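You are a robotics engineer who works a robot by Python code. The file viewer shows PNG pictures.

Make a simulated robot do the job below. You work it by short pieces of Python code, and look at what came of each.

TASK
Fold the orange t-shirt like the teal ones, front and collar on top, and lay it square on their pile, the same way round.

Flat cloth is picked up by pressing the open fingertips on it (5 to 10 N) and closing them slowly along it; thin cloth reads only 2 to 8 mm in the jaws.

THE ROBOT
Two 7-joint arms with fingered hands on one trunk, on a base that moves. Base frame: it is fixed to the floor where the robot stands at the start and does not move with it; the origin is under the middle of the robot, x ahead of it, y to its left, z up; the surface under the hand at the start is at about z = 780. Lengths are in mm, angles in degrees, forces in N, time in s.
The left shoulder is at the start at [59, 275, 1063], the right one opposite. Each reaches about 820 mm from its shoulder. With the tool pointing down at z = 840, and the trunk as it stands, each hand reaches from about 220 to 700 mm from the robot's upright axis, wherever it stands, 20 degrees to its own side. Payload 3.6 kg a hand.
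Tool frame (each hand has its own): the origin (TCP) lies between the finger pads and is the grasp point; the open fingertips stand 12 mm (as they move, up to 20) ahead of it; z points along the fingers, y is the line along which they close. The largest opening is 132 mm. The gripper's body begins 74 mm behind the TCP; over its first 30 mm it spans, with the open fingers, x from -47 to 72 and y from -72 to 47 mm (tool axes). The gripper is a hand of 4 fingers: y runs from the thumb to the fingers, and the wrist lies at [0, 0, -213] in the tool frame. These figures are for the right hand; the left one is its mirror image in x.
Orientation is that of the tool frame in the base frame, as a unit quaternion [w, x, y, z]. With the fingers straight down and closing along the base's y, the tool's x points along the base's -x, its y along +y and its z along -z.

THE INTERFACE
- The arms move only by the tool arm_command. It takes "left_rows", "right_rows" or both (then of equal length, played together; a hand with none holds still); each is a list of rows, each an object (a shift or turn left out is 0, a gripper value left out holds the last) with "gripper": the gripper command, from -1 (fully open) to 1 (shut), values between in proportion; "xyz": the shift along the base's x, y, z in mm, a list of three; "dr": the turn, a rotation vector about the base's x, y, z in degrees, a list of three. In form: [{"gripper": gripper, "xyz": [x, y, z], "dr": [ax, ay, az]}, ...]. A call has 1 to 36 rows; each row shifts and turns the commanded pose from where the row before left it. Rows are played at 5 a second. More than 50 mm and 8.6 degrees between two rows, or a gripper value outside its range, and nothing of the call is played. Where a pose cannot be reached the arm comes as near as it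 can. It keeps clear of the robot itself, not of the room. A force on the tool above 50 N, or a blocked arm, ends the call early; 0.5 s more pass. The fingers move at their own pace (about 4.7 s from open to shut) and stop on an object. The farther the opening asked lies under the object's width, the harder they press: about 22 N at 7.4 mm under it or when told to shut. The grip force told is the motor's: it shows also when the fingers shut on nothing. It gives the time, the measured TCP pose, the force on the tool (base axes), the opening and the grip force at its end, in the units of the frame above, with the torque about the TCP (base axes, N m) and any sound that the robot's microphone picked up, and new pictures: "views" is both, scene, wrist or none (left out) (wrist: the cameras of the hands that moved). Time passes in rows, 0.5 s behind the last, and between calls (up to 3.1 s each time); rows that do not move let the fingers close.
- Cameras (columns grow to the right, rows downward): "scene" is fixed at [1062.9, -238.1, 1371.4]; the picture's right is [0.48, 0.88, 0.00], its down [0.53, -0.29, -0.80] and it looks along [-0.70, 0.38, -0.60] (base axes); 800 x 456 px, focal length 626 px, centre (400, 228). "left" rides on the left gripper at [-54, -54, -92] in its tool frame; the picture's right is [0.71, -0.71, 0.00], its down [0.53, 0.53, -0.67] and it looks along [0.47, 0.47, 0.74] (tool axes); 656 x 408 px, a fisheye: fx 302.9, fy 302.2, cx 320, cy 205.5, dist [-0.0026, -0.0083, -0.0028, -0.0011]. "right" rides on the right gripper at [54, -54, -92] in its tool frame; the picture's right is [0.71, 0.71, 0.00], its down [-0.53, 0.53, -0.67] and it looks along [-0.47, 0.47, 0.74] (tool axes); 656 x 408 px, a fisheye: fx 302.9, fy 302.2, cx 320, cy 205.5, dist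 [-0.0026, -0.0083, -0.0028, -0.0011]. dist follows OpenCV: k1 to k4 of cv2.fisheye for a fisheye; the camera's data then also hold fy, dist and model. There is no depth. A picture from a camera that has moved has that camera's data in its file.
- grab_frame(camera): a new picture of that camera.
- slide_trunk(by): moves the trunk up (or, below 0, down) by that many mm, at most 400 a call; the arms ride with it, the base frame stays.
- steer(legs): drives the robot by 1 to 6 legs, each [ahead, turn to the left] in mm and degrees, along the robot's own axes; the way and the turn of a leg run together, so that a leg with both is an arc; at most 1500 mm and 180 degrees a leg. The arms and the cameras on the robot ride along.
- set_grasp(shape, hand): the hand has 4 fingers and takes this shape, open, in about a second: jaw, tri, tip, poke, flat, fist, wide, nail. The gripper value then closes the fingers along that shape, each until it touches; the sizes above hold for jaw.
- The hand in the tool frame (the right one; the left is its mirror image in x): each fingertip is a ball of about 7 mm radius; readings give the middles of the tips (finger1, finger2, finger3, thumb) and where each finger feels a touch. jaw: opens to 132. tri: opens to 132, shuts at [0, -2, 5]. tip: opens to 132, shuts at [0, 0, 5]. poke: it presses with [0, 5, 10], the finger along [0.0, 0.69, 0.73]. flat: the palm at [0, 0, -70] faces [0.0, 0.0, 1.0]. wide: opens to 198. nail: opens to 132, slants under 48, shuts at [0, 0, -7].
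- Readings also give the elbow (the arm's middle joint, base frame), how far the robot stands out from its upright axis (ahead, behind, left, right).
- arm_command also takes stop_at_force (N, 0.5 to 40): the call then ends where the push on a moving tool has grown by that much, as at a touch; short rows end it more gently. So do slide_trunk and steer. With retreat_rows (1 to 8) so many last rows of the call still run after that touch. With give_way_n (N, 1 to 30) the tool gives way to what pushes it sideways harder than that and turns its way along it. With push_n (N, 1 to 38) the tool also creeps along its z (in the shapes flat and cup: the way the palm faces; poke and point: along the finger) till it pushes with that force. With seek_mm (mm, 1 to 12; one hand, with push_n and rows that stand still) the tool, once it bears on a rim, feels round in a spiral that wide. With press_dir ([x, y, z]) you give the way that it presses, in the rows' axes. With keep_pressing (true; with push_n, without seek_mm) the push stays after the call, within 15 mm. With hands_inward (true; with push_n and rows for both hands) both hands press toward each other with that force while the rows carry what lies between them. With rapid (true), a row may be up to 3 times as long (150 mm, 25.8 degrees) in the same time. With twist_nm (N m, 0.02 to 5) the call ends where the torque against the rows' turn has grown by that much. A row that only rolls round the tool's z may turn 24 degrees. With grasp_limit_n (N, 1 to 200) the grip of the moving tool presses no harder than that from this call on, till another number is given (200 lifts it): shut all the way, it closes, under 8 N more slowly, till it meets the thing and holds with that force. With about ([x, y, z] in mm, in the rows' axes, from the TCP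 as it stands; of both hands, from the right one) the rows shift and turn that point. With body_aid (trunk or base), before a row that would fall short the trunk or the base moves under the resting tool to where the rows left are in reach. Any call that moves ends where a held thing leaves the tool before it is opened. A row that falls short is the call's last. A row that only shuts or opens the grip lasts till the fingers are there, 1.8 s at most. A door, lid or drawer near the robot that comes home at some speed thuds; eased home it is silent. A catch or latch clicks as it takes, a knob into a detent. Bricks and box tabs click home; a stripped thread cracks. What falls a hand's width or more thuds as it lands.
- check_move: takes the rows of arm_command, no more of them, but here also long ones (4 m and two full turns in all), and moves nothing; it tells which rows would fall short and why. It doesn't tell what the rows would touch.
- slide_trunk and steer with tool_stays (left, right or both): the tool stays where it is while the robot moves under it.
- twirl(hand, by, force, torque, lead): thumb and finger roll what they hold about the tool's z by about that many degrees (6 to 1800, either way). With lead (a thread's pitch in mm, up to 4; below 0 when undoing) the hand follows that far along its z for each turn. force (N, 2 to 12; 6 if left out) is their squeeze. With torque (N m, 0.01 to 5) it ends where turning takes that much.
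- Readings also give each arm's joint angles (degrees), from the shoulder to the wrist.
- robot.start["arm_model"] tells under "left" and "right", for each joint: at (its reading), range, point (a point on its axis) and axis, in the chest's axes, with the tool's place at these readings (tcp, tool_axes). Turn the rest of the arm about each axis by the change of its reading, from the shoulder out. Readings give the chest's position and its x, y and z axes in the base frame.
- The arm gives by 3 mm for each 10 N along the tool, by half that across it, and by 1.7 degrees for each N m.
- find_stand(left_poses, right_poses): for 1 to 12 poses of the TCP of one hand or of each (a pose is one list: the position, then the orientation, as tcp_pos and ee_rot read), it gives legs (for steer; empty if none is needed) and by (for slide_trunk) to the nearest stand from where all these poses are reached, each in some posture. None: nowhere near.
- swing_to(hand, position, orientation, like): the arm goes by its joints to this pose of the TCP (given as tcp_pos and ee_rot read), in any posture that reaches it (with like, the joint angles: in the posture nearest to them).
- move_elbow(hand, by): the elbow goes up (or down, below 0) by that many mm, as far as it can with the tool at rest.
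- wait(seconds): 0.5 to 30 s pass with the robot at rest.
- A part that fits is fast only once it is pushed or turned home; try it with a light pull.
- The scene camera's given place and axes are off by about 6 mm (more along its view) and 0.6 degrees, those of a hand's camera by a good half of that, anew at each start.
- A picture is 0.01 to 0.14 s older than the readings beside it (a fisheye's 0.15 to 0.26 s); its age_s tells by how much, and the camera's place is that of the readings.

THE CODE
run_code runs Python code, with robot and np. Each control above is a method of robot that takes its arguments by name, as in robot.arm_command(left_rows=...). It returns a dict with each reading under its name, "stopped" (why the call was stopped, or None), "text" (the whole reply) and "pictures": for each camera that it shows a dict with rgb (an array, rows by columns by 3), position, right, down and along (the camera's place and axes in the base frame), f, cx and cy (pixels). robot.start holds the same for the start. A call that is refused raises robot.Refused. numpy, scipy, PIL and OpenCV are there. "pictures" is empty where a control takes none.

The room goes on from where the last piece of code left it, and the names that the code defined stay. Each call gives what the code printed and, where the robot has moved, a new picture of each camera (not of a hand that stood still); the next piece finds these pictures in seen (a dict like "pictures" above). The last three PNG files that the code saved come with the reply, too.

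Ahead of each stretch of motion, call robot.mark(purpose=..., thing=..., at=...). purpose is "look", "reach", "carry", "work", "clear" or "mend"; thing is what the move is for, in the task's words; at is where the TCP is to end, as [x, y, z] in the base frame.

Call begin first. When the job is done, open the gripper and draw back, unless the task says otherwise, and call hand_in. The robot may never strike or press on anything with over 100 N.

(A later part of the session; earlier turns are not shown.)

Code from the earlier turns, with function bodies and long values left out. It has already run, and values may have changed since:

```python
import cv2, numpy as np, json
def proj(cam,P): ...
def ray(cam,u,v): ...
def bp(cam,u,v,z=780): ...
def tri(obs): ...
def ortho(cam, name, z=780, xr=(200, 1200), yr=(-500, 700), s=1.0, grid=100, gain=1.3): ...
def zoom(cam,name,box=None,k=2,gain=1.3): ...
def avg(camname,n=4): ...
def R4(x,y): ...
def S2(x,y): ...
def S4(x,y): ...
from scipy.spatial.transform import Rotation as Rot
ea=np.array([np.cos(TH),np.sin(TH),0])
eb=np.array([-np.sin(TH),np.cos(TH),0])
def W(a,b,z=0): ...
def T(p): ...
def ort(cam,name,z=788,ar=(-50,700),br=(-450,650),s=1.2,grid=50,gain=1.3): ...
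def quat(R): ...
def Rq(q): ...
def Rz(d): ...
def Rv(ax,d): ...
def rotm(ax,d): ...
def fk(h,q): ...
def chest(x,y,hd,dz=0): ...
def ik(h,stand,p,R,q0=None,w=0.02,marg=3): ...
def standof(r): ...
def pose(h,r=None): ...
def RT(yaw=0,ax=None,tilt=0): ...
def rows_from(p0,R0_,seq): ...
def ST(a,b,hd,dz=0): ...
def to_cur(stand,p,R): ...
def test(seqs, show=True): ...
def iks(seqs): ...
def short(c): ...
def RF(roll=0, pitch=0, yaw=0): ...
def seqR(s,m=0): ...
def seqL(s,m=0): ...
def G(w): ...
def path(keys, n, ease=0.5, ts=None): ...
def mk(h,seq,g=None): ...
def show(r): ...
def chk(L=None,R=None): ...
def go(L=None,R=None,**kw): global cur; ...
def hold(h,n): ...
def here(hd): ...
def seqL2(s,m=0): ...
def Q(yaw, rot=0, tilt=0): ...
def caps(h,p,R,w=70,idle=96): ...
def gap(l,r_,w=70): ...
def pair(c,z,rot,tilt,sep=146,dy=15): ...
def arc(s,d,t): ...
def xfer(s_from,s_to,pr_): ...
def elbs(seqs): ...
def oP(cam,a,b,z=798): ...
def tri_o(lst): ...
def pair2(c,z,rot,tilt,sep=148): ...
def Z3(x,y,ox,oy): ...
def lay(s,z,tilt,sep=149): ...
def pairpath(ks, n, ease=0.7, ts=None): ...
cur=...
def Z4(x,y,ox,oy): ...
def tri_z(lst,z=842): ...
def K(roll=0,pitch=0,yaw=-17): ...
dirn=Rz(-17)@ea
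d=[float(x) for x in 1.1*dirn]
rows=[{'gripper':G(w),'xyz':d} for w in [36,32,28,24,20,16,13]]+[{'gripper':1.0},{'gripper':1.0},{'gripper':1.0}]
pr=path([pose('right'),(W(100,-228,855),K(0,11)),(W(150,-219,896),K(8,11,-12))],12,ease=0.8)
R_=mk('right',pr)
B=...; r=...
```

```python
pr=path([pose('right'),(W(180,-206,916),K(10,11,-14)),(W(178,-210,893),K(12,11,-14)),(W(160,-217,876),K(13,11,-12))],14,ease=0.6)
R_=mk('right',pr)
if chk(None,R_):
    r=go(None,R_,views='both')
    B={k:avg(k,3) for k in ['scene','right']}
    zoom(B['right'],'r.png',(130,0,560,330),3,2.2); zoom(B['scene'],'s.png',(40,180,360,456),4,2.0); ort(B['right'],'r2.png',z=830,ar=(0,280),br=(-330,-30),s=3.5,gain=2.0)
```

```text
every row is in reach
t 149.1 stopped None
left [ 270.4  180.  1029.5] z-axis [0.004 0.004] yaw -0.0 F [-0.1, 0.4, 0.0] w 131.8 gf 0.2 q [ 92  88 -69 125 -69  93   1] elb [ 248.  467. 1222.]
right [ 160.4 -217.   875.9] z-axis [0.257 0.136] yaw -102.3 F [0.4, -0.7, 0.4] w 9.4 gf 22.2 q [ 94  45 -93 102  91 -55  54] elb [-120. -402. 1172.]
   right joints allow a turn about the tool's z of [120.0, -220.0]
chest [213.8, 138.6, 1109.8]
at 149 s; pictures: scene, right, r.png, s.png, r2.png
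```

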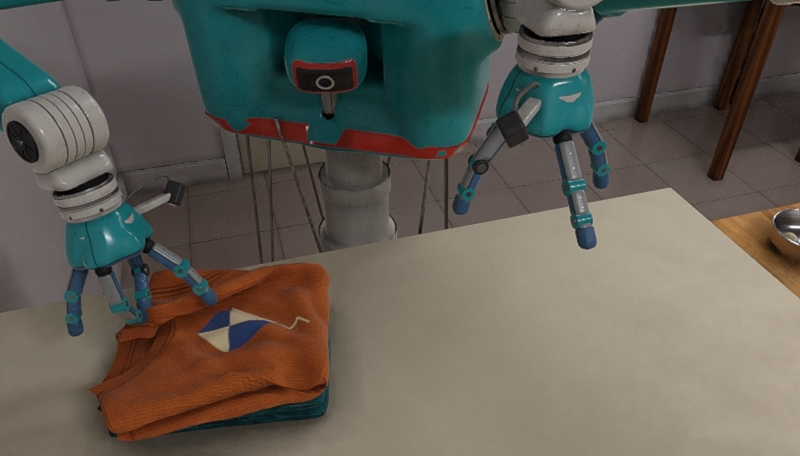

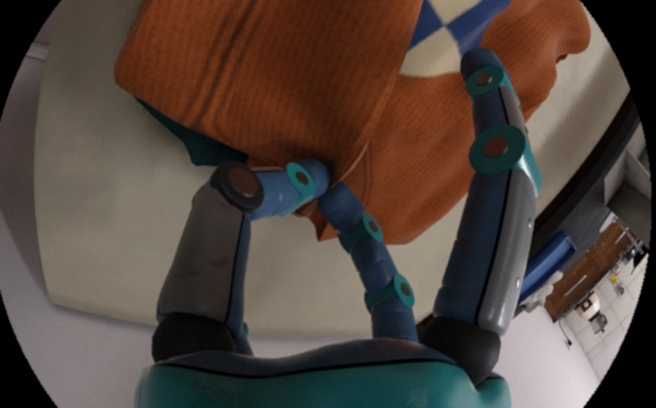

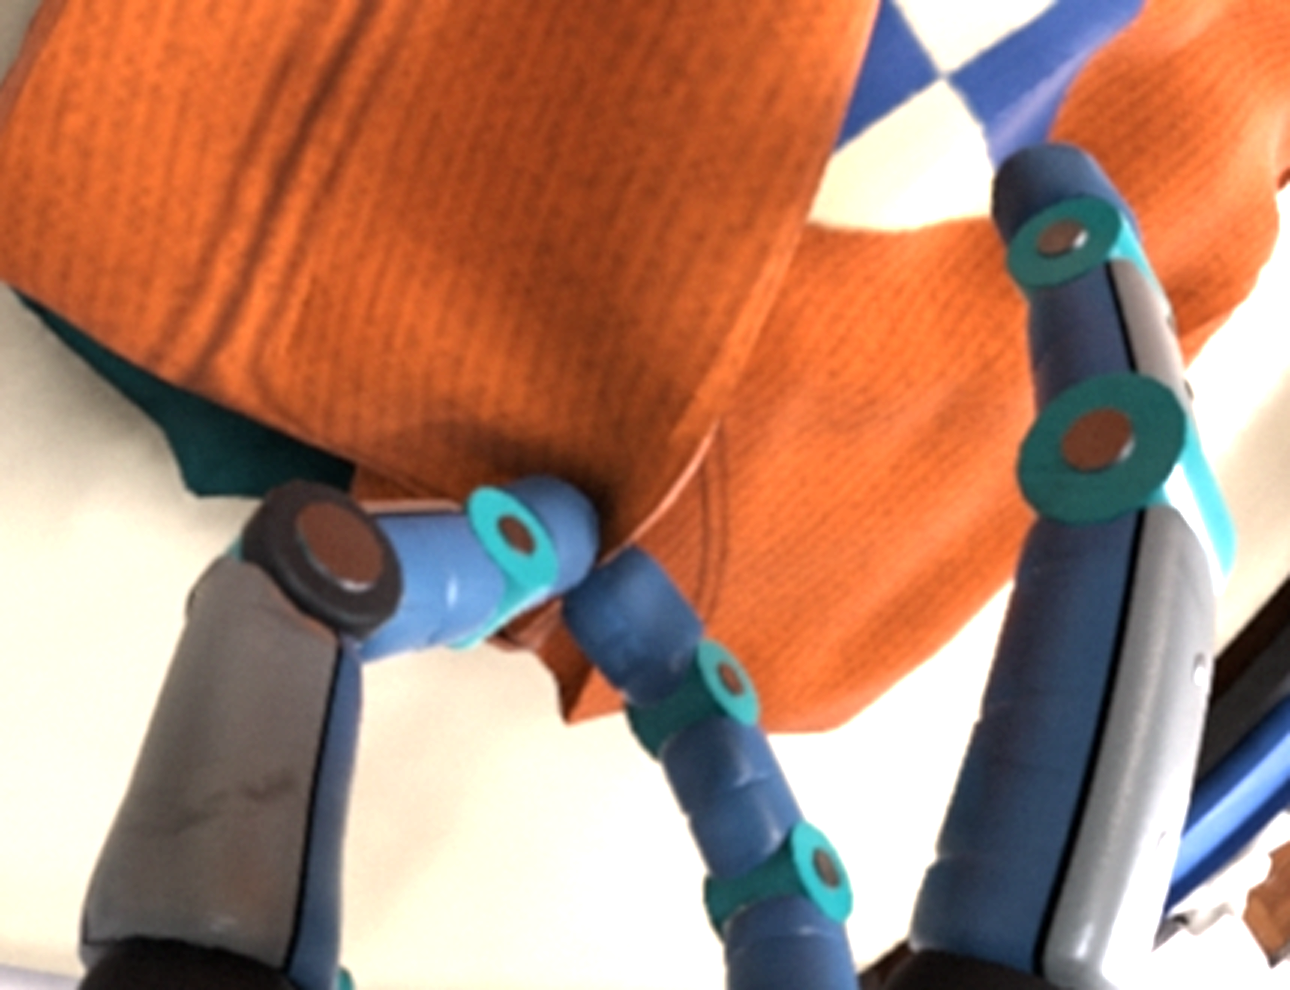

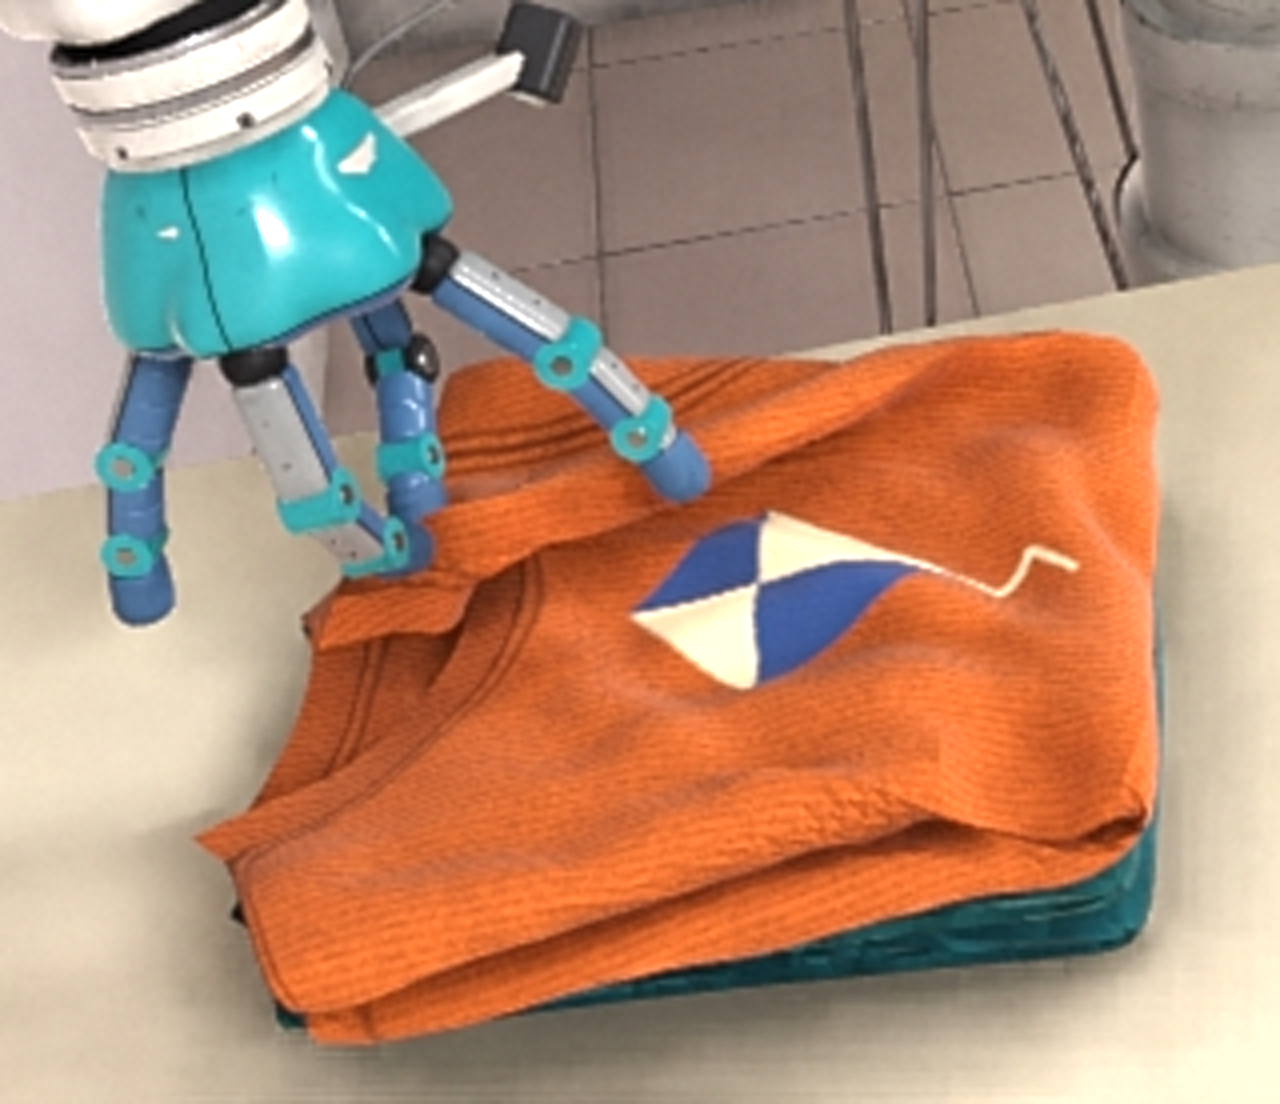

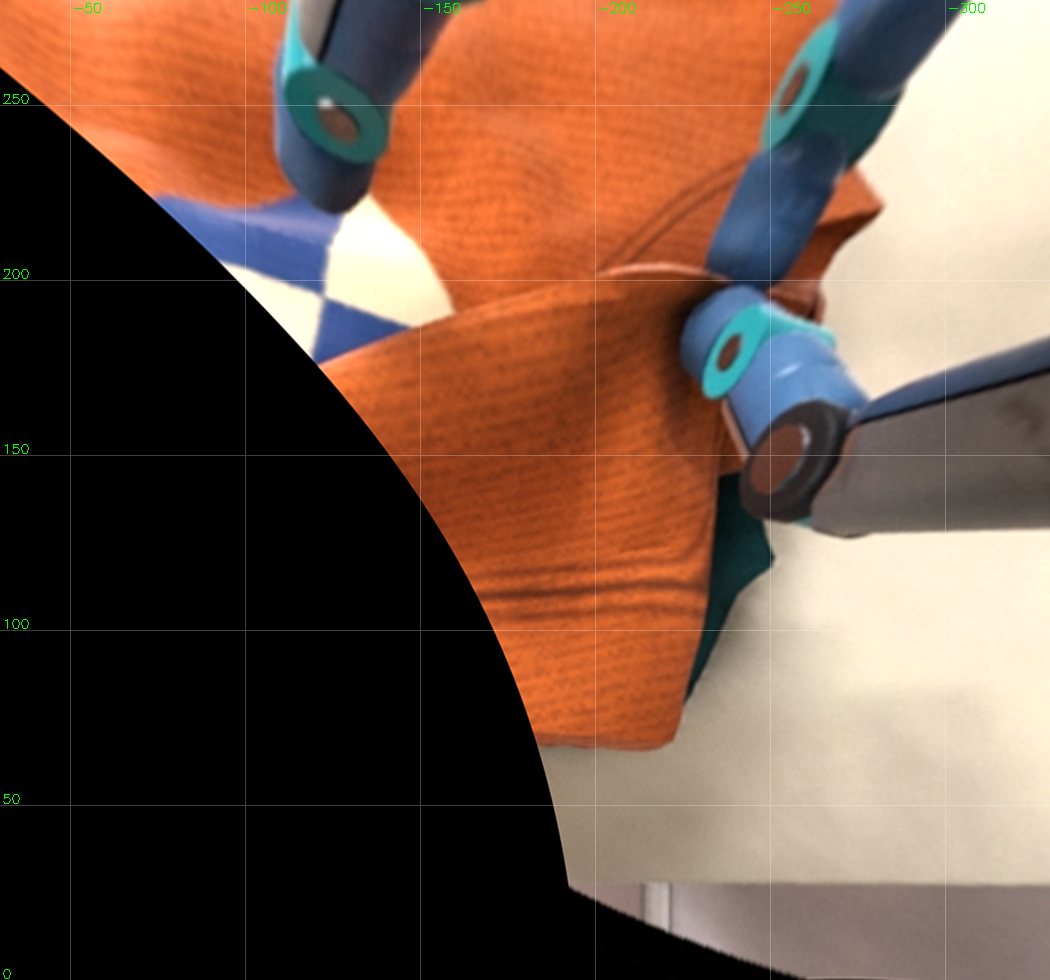

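```python
B={c:avg(c) for c in ('scene','left','right')}
print(T(pose('right')[0]))
uv=proj(B['scene'],W(170,-160,840)); print(uv)
u,v=uv.astype(int)
zoom(B['scene'],'s.png',(max(u-150,0),max(v-110,0),u+150,v+110),4,1.3)
zoom(B['right'],'r.png',None,2,1.3)
zoom(B['left'],'l.png',None,2,1.3)
```

```text
[ 160.36289989 -216.99202829  875.9       ]
[205.53143652 331.08429687]
at 149 s; pictures: s.png, r.png, l.png
```

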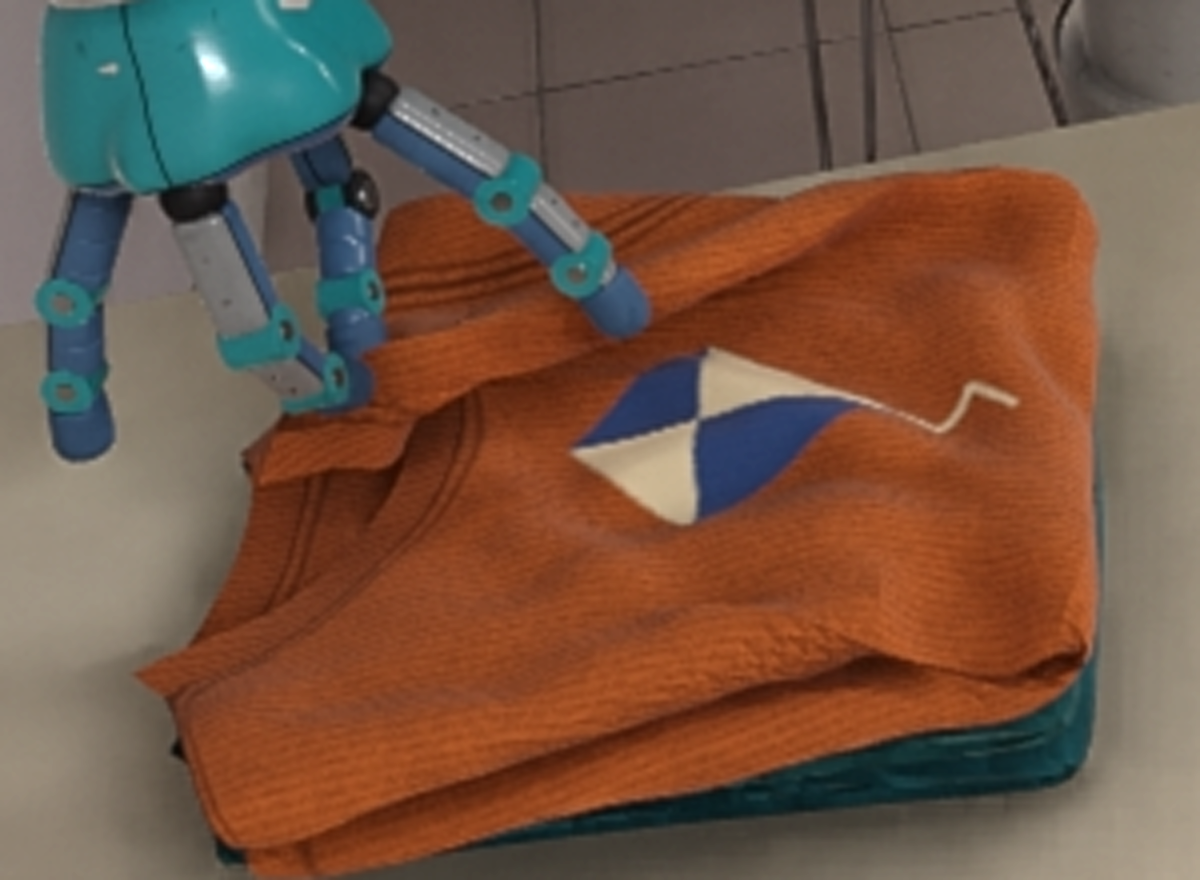

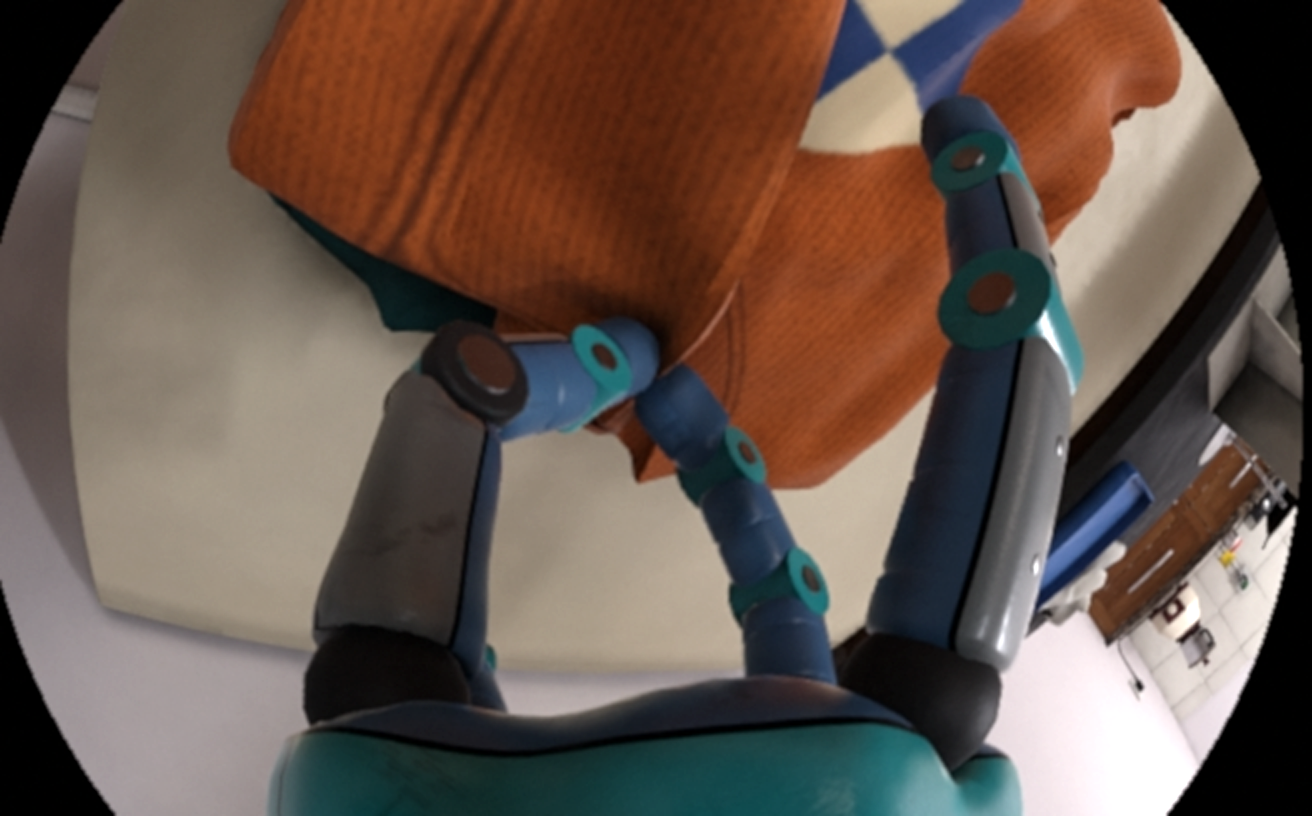

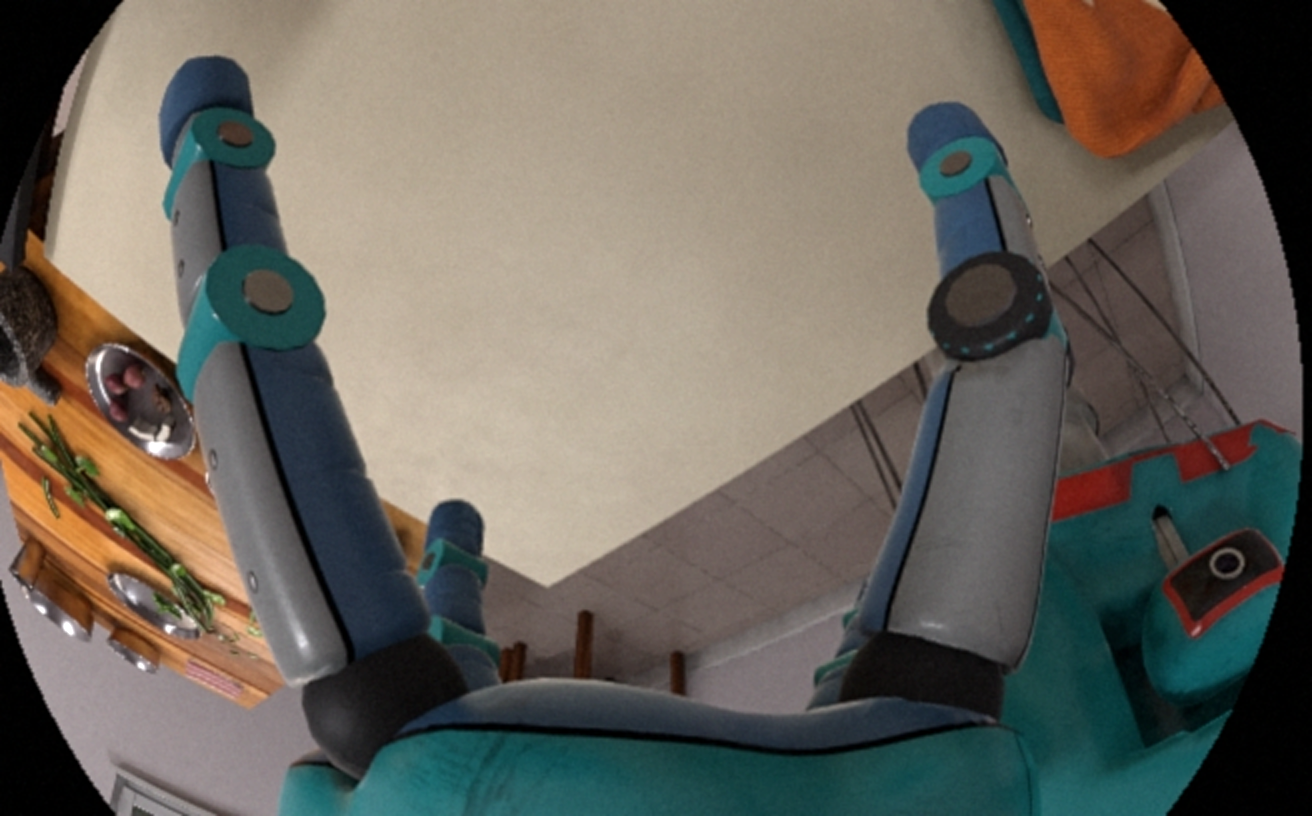

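```python
p0,R0=pose('right')
keys=[(p0,R0),(W(153,-220,861),K(13,11,-13)),(W(132,-224,856),K(13,11,-15)),(W(114,-227,853),K(12,11,-16))]
seq=path(keys,13,0.4)
R=mk('right',seq)
robot.mark(purpose='mend',thing='orange t-shirt, near shoulder',at=[float(x) for x in W(114,-227,853)])
if chk(None,R):
    go(None,R,stop_at_force=8)
    print(T(pose('right')[0]), T(np.array(cur['right_elbow'])))
    B={c:avg(c) for c in ('scene','right')}
    zoom(B['scene'],'s.png',(55,221,355,441),4,1.3)
    zoom(B['right'],'r.png',None,2,1.3)
```

```text
every row is in reach
Traceback (most recent call last):
  File "code62", line 7, in <module>
    go(None,R,stop_at_force=8)
    ~~^^^^^^^^^^^^^^^^^^^^^^^^
  File "code14", line 38, in go
    cur=robot.arm_command(**kw); show(cur); return cur
Refused: row 1 steps farther than a row can; nothing moved
at 149 s; pictures: scene
```

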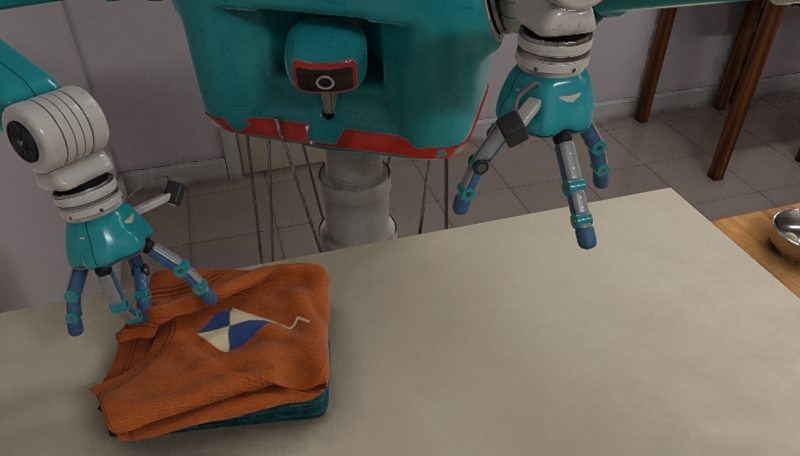

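```python
for r_ in R[:4]: print(r_)
print(R0); print(K(13,11,-12))
print(p0, W(153,-220,861))
```

```text
{'xyz': [-0.8821996120862536, -0.3873050955687347, -3.484289886308602], 'dr': [3.443584588425346, -1.0658516822956112, -20.214868837489323]}
{'xyz': [-1.4548374152113297, -0.4344428153815727, -3.993911905405298], 'dr': [4.225948040528859, -1.3080073140736095, -24.80757569901873]}
{'xyz': [-2.094392242580227, -0.39051915602323106, -3.9137726574058433], 'dr': [4.866063592249932, -1.506134649164698, -28.56524494936098]}
{'xyz': [-2.701451039567985, -0.21720051481625546, -3.0351352268801293], 'dr': [5.363931243588523, -1.66023368756889, -31.487876588516066]}
[[ 0.36220405  0.88938414  0.27893382]
 [ 0.91403101 -0.39754191  0.08067051]
 [ 0.18263496  0.22573498 -0.95691598]]
[[ 0.63464916 -0.73478564  0.23939615]
 [-0.70659663 -0.67718463 -0.20528559]
 [ 0.3129563  -0.03887219 -0.94897171]]
[ 492.6 -245.2  875.9] [ 484.77757908 -246.63872146  861.        ]
at 149 s; pictures: none, as the robot has not moved
```

```python
R0=np.diag([-1.,1.,-1.])
pc,Rc=pose('right')
print(Rot.from_matrix(K(13,11,-12)@Rc.T).as_rotvec(degrees=True))
keys=[(pc,Rc),(W(153,-220,861),K(13,11,-13)),(W(132,-224,856),K(13,11,-15)),(W(114,-227,853),K(12,11,-16))]
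seq=path(keys,13,0.4)
RR=mk('right',seq)
for r_ in RR: print(np.round(r_['xyz'],1),np.round(r_['dr'],2))
chk(None,RR)
```

```text
[ 0.19199024 -0.03480515  0.32780776]
[-0.9 -0.4 -3.5] [ 0.03 -0.01 -0.12]
[-1.5 -0.4 -4. ] [ 0.04 -0.01 -0.15]
[-2.1 -0.4 -3.9] [ 0.05 -0.01 -0.17]
[-2.7 -0.2 -3. ] [ 0.05 -0.01 -0.19]
[-3.6  0.  -1.8] [ 0.01 -0.   -0.4 ]
[-4.9  0.1 -1.3] [ 0.   -0.   -0.48]
[-5.6  0.1 -1. ] [ 0.    0.   -0.48]
[-5.6  0.1 -0.9] [ 0.   -0.   -0.48]
[-5.   0.1 -0.9] [ 0.07  0.13 -0.36]
[-4.6  0.2 -0.8] [ 0.12  0.23 -0.26]
[-4.2  0.2 -0.7] [ 0.11  0.21 -0.23]
[-3.7  0.2 -0.6] [ 0.09  0.18 -0.2 ]
[-3.   0.2 -0.4] [ 0.08  0.15 -0.16]
every row is in reach
at 149 s; pictures: scene
```

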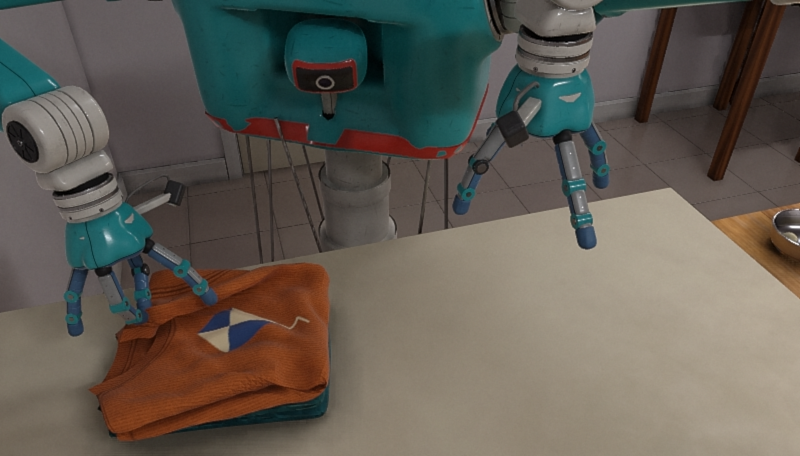

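```python
robot.mark(purpose='mend',thing='orange t-shirt, near shoulder',at=[float(x) for x in W(114,-227,853)])
go(None,RR,stop_at_force=8)
print(T(pose('right')[0]), T(np.array(cur['right_elbow'])))
B={c:avg(c) for c in ('scene','right')}
zoom(B['scene'],'s.png',(55,221,355,441),4,1.3)
zoom(B['right'],'r.png',None,2,1.3)
```

```text
t 152.2 stopped None
left [ 270.3  180.  1029.6] z-axis [0.004 0.004] yaw -0.0 F [-0.1, 0.1, -0.1] w 131.8 gf 0.0 q [ 92  88 -68 125 -69  93   1] elb [ 248.  468. 1220.]
right [ 113.8 -227.1  853.4] z-axis [0.252 0.125] yaw -105.9 F [0.1, -0.8, 0.1] w 9.4 gf 22.1 q [ 93  52 -97 112  85 -52  63] elb [-149. -421. 1170.]
   right joints allow a turn about the tool's z of [110.0, -230.0]
chest [214.1, 138.5, 1107.5]
[ 113.75272386 -227.13803692  853.4       ] [-149.00019199 -421.2725398  1170.        ]
at 152 s; pictures: scene, right, s.png, r.png
```

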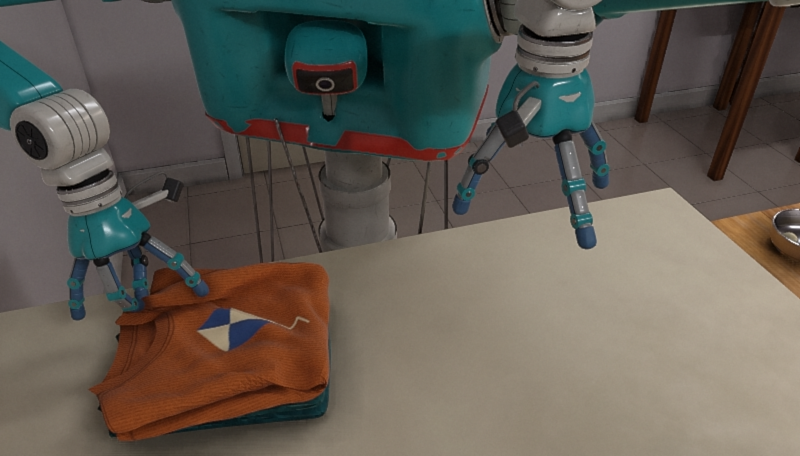

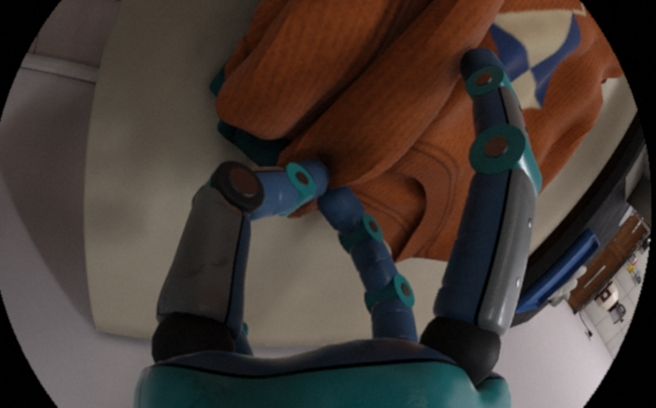

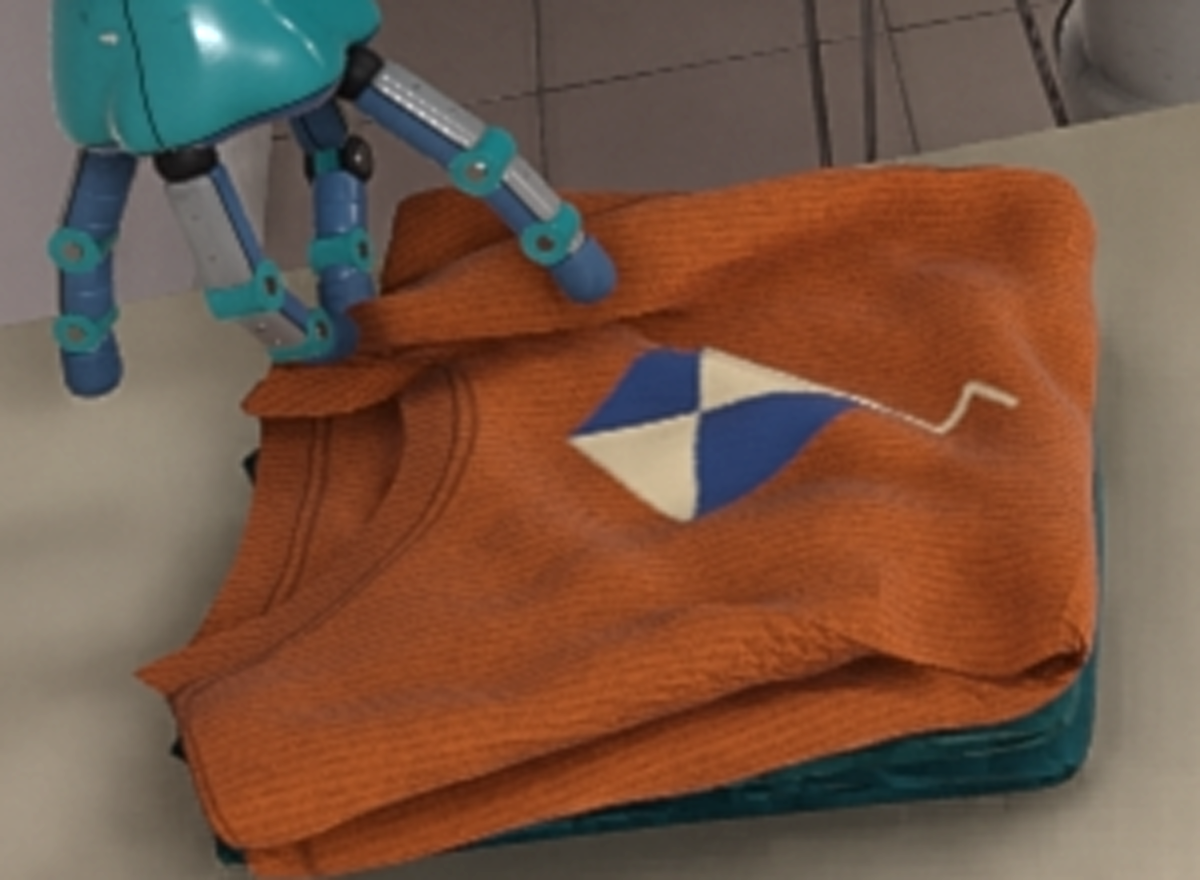

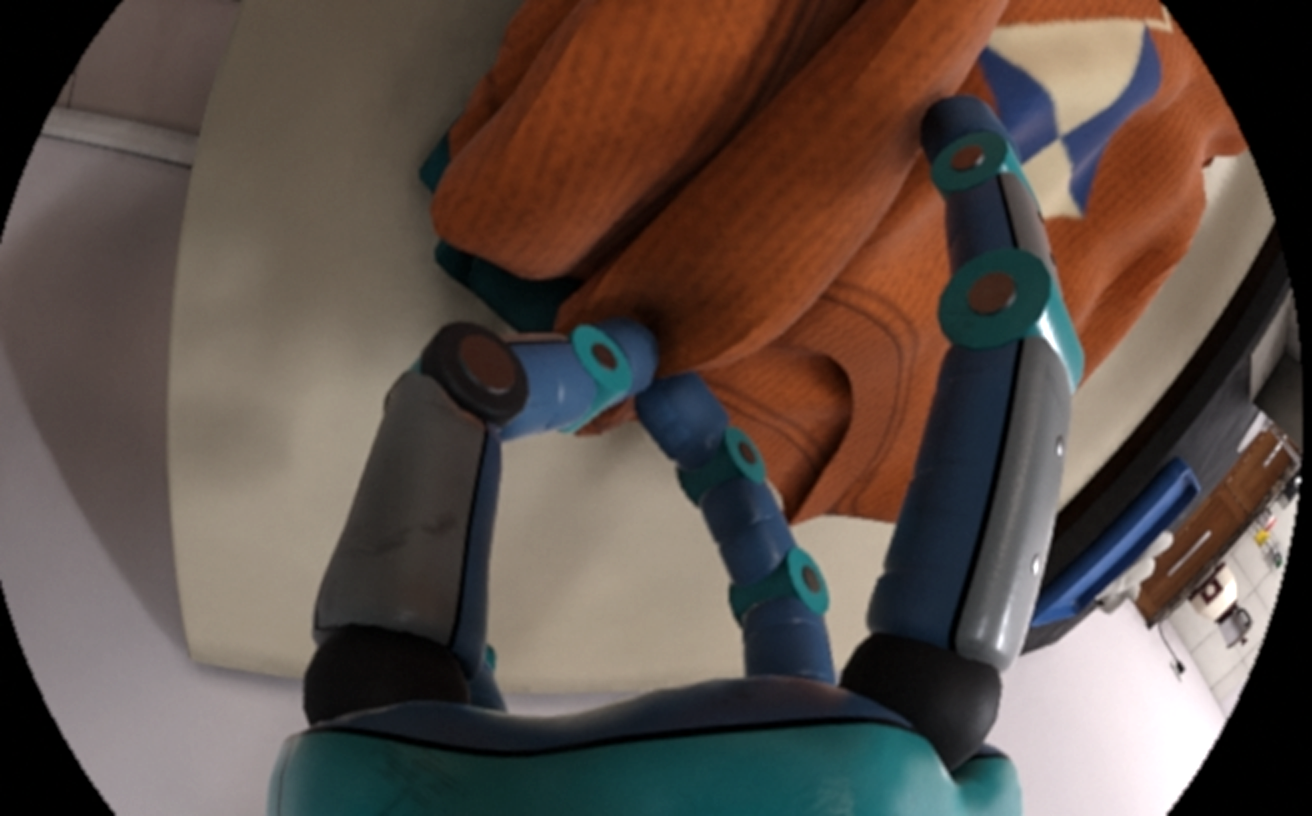

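```python
sc=B['scene']
for nm,(x,y),z in [('near neck tip',(245,405),850),('far neck tip',(137,673),838),('outer roll',(410,197),845),('collar front',(470,440),838)]:
    print(nm,T(bp(sc,55+x/4,221+y/4,z)).round())
```

```text
near neck tip [ 136. -256.  850.]
far neck tip [ 218. -282.  838.]
outer roll [  49. -212.  845.]
collar front [ 157. -197.  838.]
at 152 s; pictures: none, as the robot has not moved
```

```python
st=here(-32.4); q0=cur['right_joint angles']
for P,Kk in [((114,-227,853),(12,11,-16)),((92,-231,850),(12,11,-16)),((92,-231,850),(8,11,-14)),((92,-231,850),(8,9,-12)),((92,-231,850),(5,9,-14))]:
    q,e,el=ik('right',st,W(*P),K(*Kk),q0); print(P,Kk,q.round(),round(e,1),T(el).round())
```

```text
(114, -227, 853) (12, 11, -16) [ 93.  51. -97. 111.  86. -52.  62.] 0.0 [-150. -418. 1168.]
(92, -231, 850) (12, 11, -16) [ 92.  54. -97. 115.  83. -51.  64.] 0.0 [-166. -427. 1170.]
(92, -231, 850) (8, 11, -14) [ 92.  53. -96. 112.  91. -54.  57.] 0.0 [-160. -424. 1168.]
(92, -231, 850) (8, 9, -12) [ 93.  52. -97. 112.  90. -55.  56.] 0.0 [-155. -420. 1170.]
(92, -231, 850) (5, 9, -14) [ 93.  51. -96. 109.  94. -57.  56.] 0.0 [-150. -418. 1169.]
at 152 s; pictures: none, as the robot has not moved
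```

```python
pc,Rc=pose('right')
seq=path([(pc,Rc),(W(92,-231,851),K(11,9,-13))],7,0.5)
RR=mk('right',seq)
robot.mark(purpose='mend',thing='orange t-shirt, near shoulder',at=[float(x) for x in W(92,-231,851)])
if chk(None,RR):
    go(None,RR,stop_at_force=8)
    print(T(pose('right')[0]), T(np.array(cur['right_elbow'])))
    B={c:avg(c) for c in ('scene','right')}
    zoom(B['scene'],'s.png',(55,221,355,441),4,1.3)
    zoom(B['right'],'r.png',None,2,1.3)
```

```text
every row is in reach
t 154.2 stopped None
left [ 270.4  180.  1029.5] z-axis [0.004 0.004] yaw -0.0 F [-0.1, 0.3, -0.4] w 131.8 gf 0.0 q [ 92  88 -68 125 -69  93   1] elb [ 248.  468. 1220.]
right [  91.8 -230.6  850.8] z-axis [0.211 0.109] yaw -103.1 F [0.5, -0.5, 0.2] w 9.4 gf 21.9 q [ 93  53 -97 115  85 -54  62] elb [-156. -425. 1174.]
   right joints allow a turn about the tool's z of [110.0, -230.0]
chest [214.2, 138.5, 1107.5]
[  91.79692218 -230.60109514  850.8       ] [-156.49957613 -424.98457933 1174.        ]
at 154 s; pictures: scene, right, s.png, r.png
```

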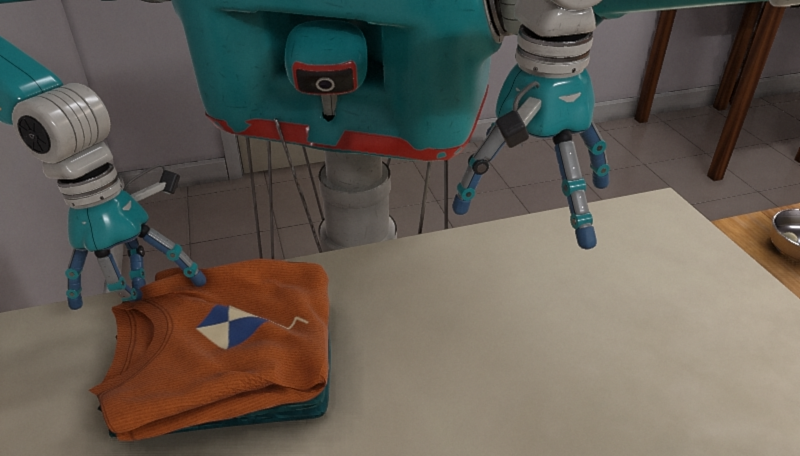

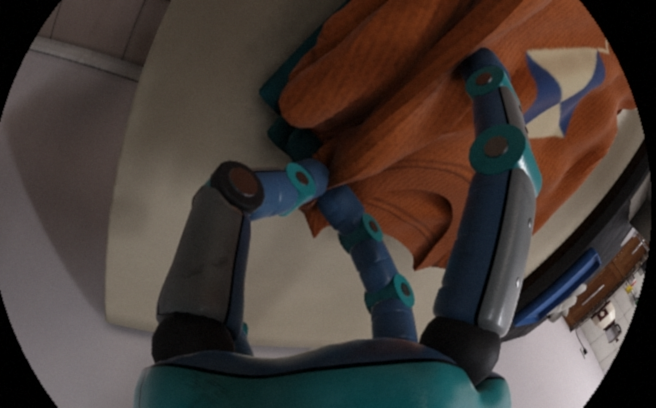

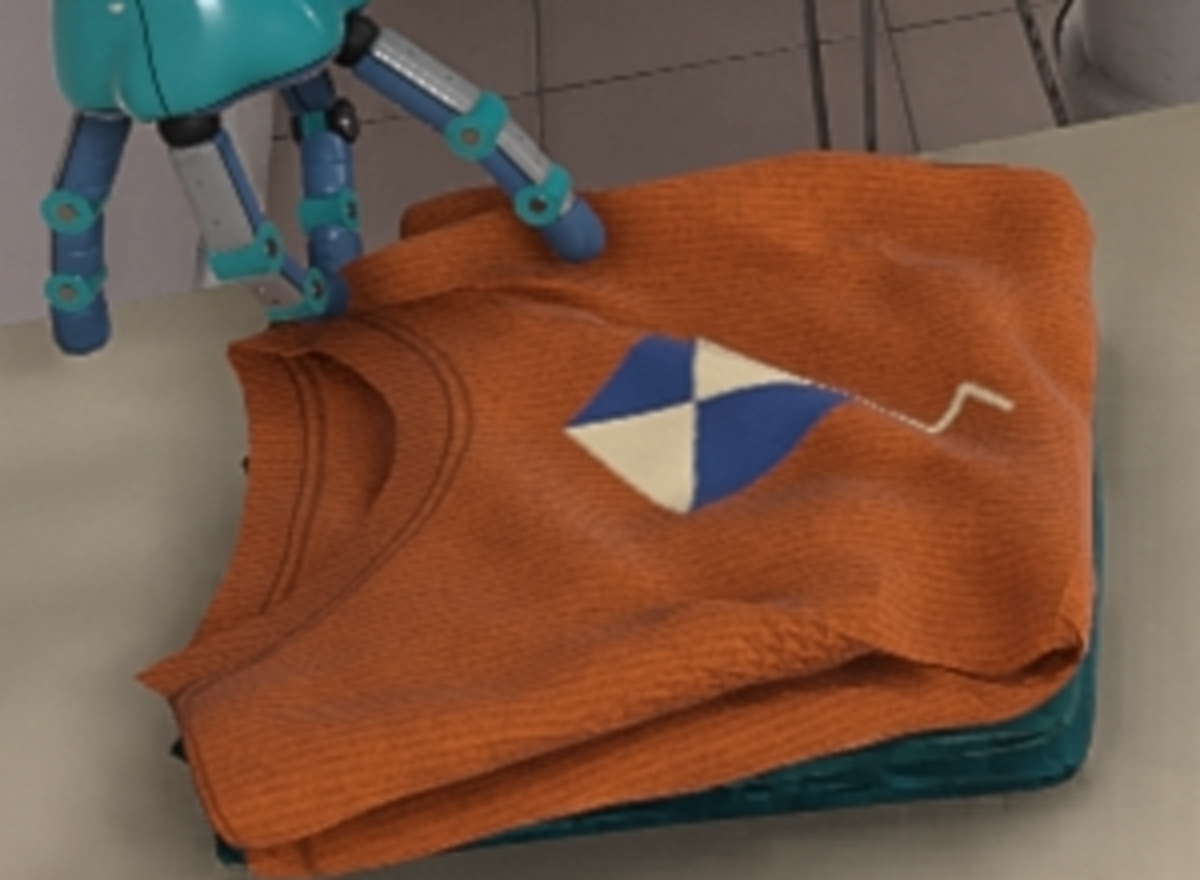

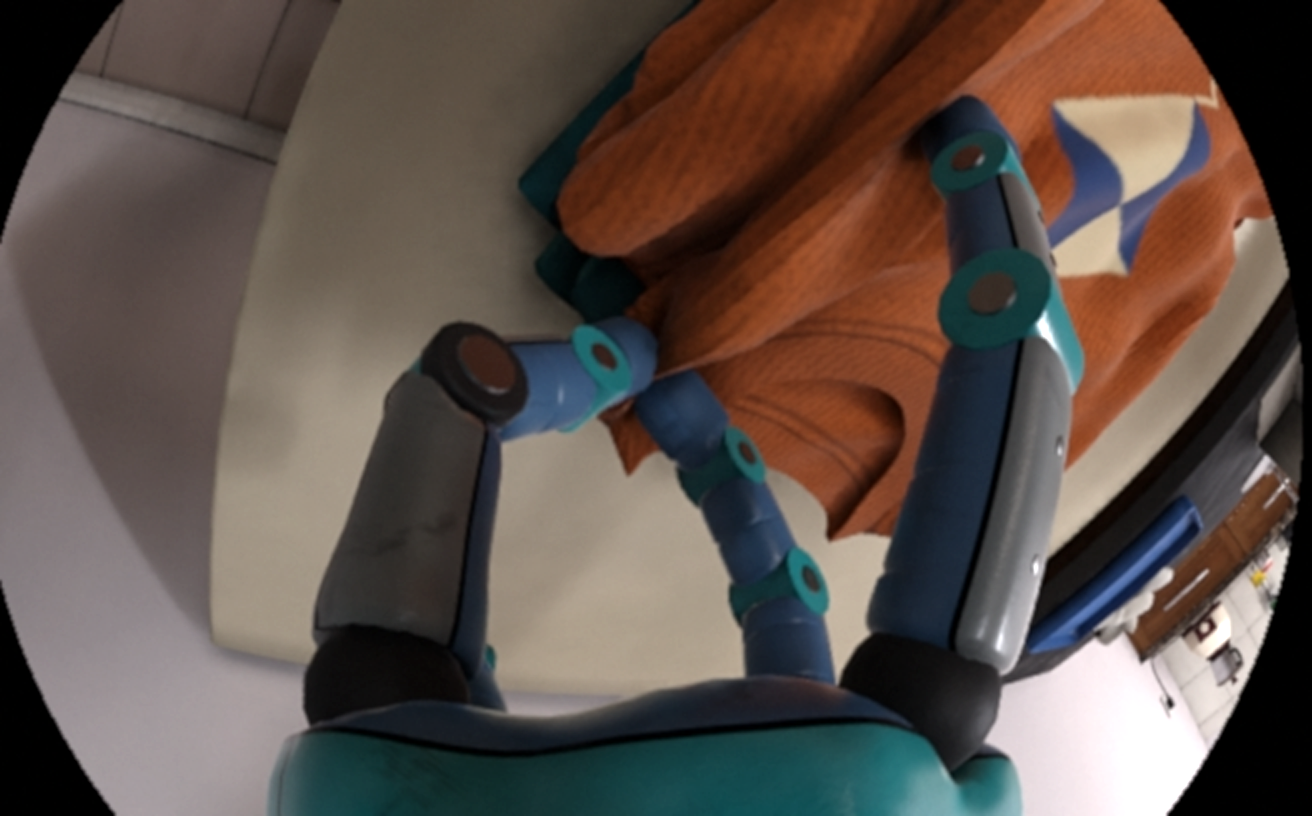

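```python
pc,Rc=pose('right')
Kk=K(11,9,-13)
seq=[(W(90,-231,848),Kk),(W(89,-231,847),Kk),(W(89,-231,847),Kk),(W(89,-231,848),Kk),(W(89,-231,850),Kk),(W(89,-231,853),Kk)]
seq+=path([(W(89,-231,853),Kk),(W(87,-230,880),K(10,9,-13)),(W(84,-222,915),K(6,6,-13))],7,0.4)
g=[None,None,G(26),G(26),G(30),G(32)]+[G(36)]*7
RR=mk('right',seq,g)
robot.mark(purpose='clear',thing='orange t-shirt',at=[float(x) for x in W(84,-222,915)])
if chk(None,RR):
    go(None,RR)
    print(T(pose('right')[0]), T(np.array(cur['right_elbow'])))
    B={c:avg(c) for c in ('scene','right')}
    zoom(B['scene'],'s.png',(55,221,355,456),4,1.3)
    zoom(B['right'],'r.png',None,2,1.3)
```

```text
every row is in reach
t 157.9 stopped None
left [ 270.4  180.  1029.5] z-axis [0.004 0.004] yaw -0.0 F [-0.1, 0.2, -0.1] w 131.8 gf 0.1 q [ 92  88 -68 125 -69  93   1] elb [ 248.  467. 1221.]
right [  84.3 -221.6  915.4] z-axis [0.125 0.081] yaw -103.1 F [0.1, -0.4, 0.3] w 36.3 gf 0.0 q [101  54 -94 115  98 -63  59] elb [-156. -415. 1214.]
   right joints allow a turn about the tool's z of [110.0, -230.0]
chest [213.8, 138.6, 1108.6]
[  84.3068422  -221.64348932  915.4       ] [-155.72627083 -414.50498015 1213.9       ]
at 158 s; pictures: scene, right, s.png, r.png
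```

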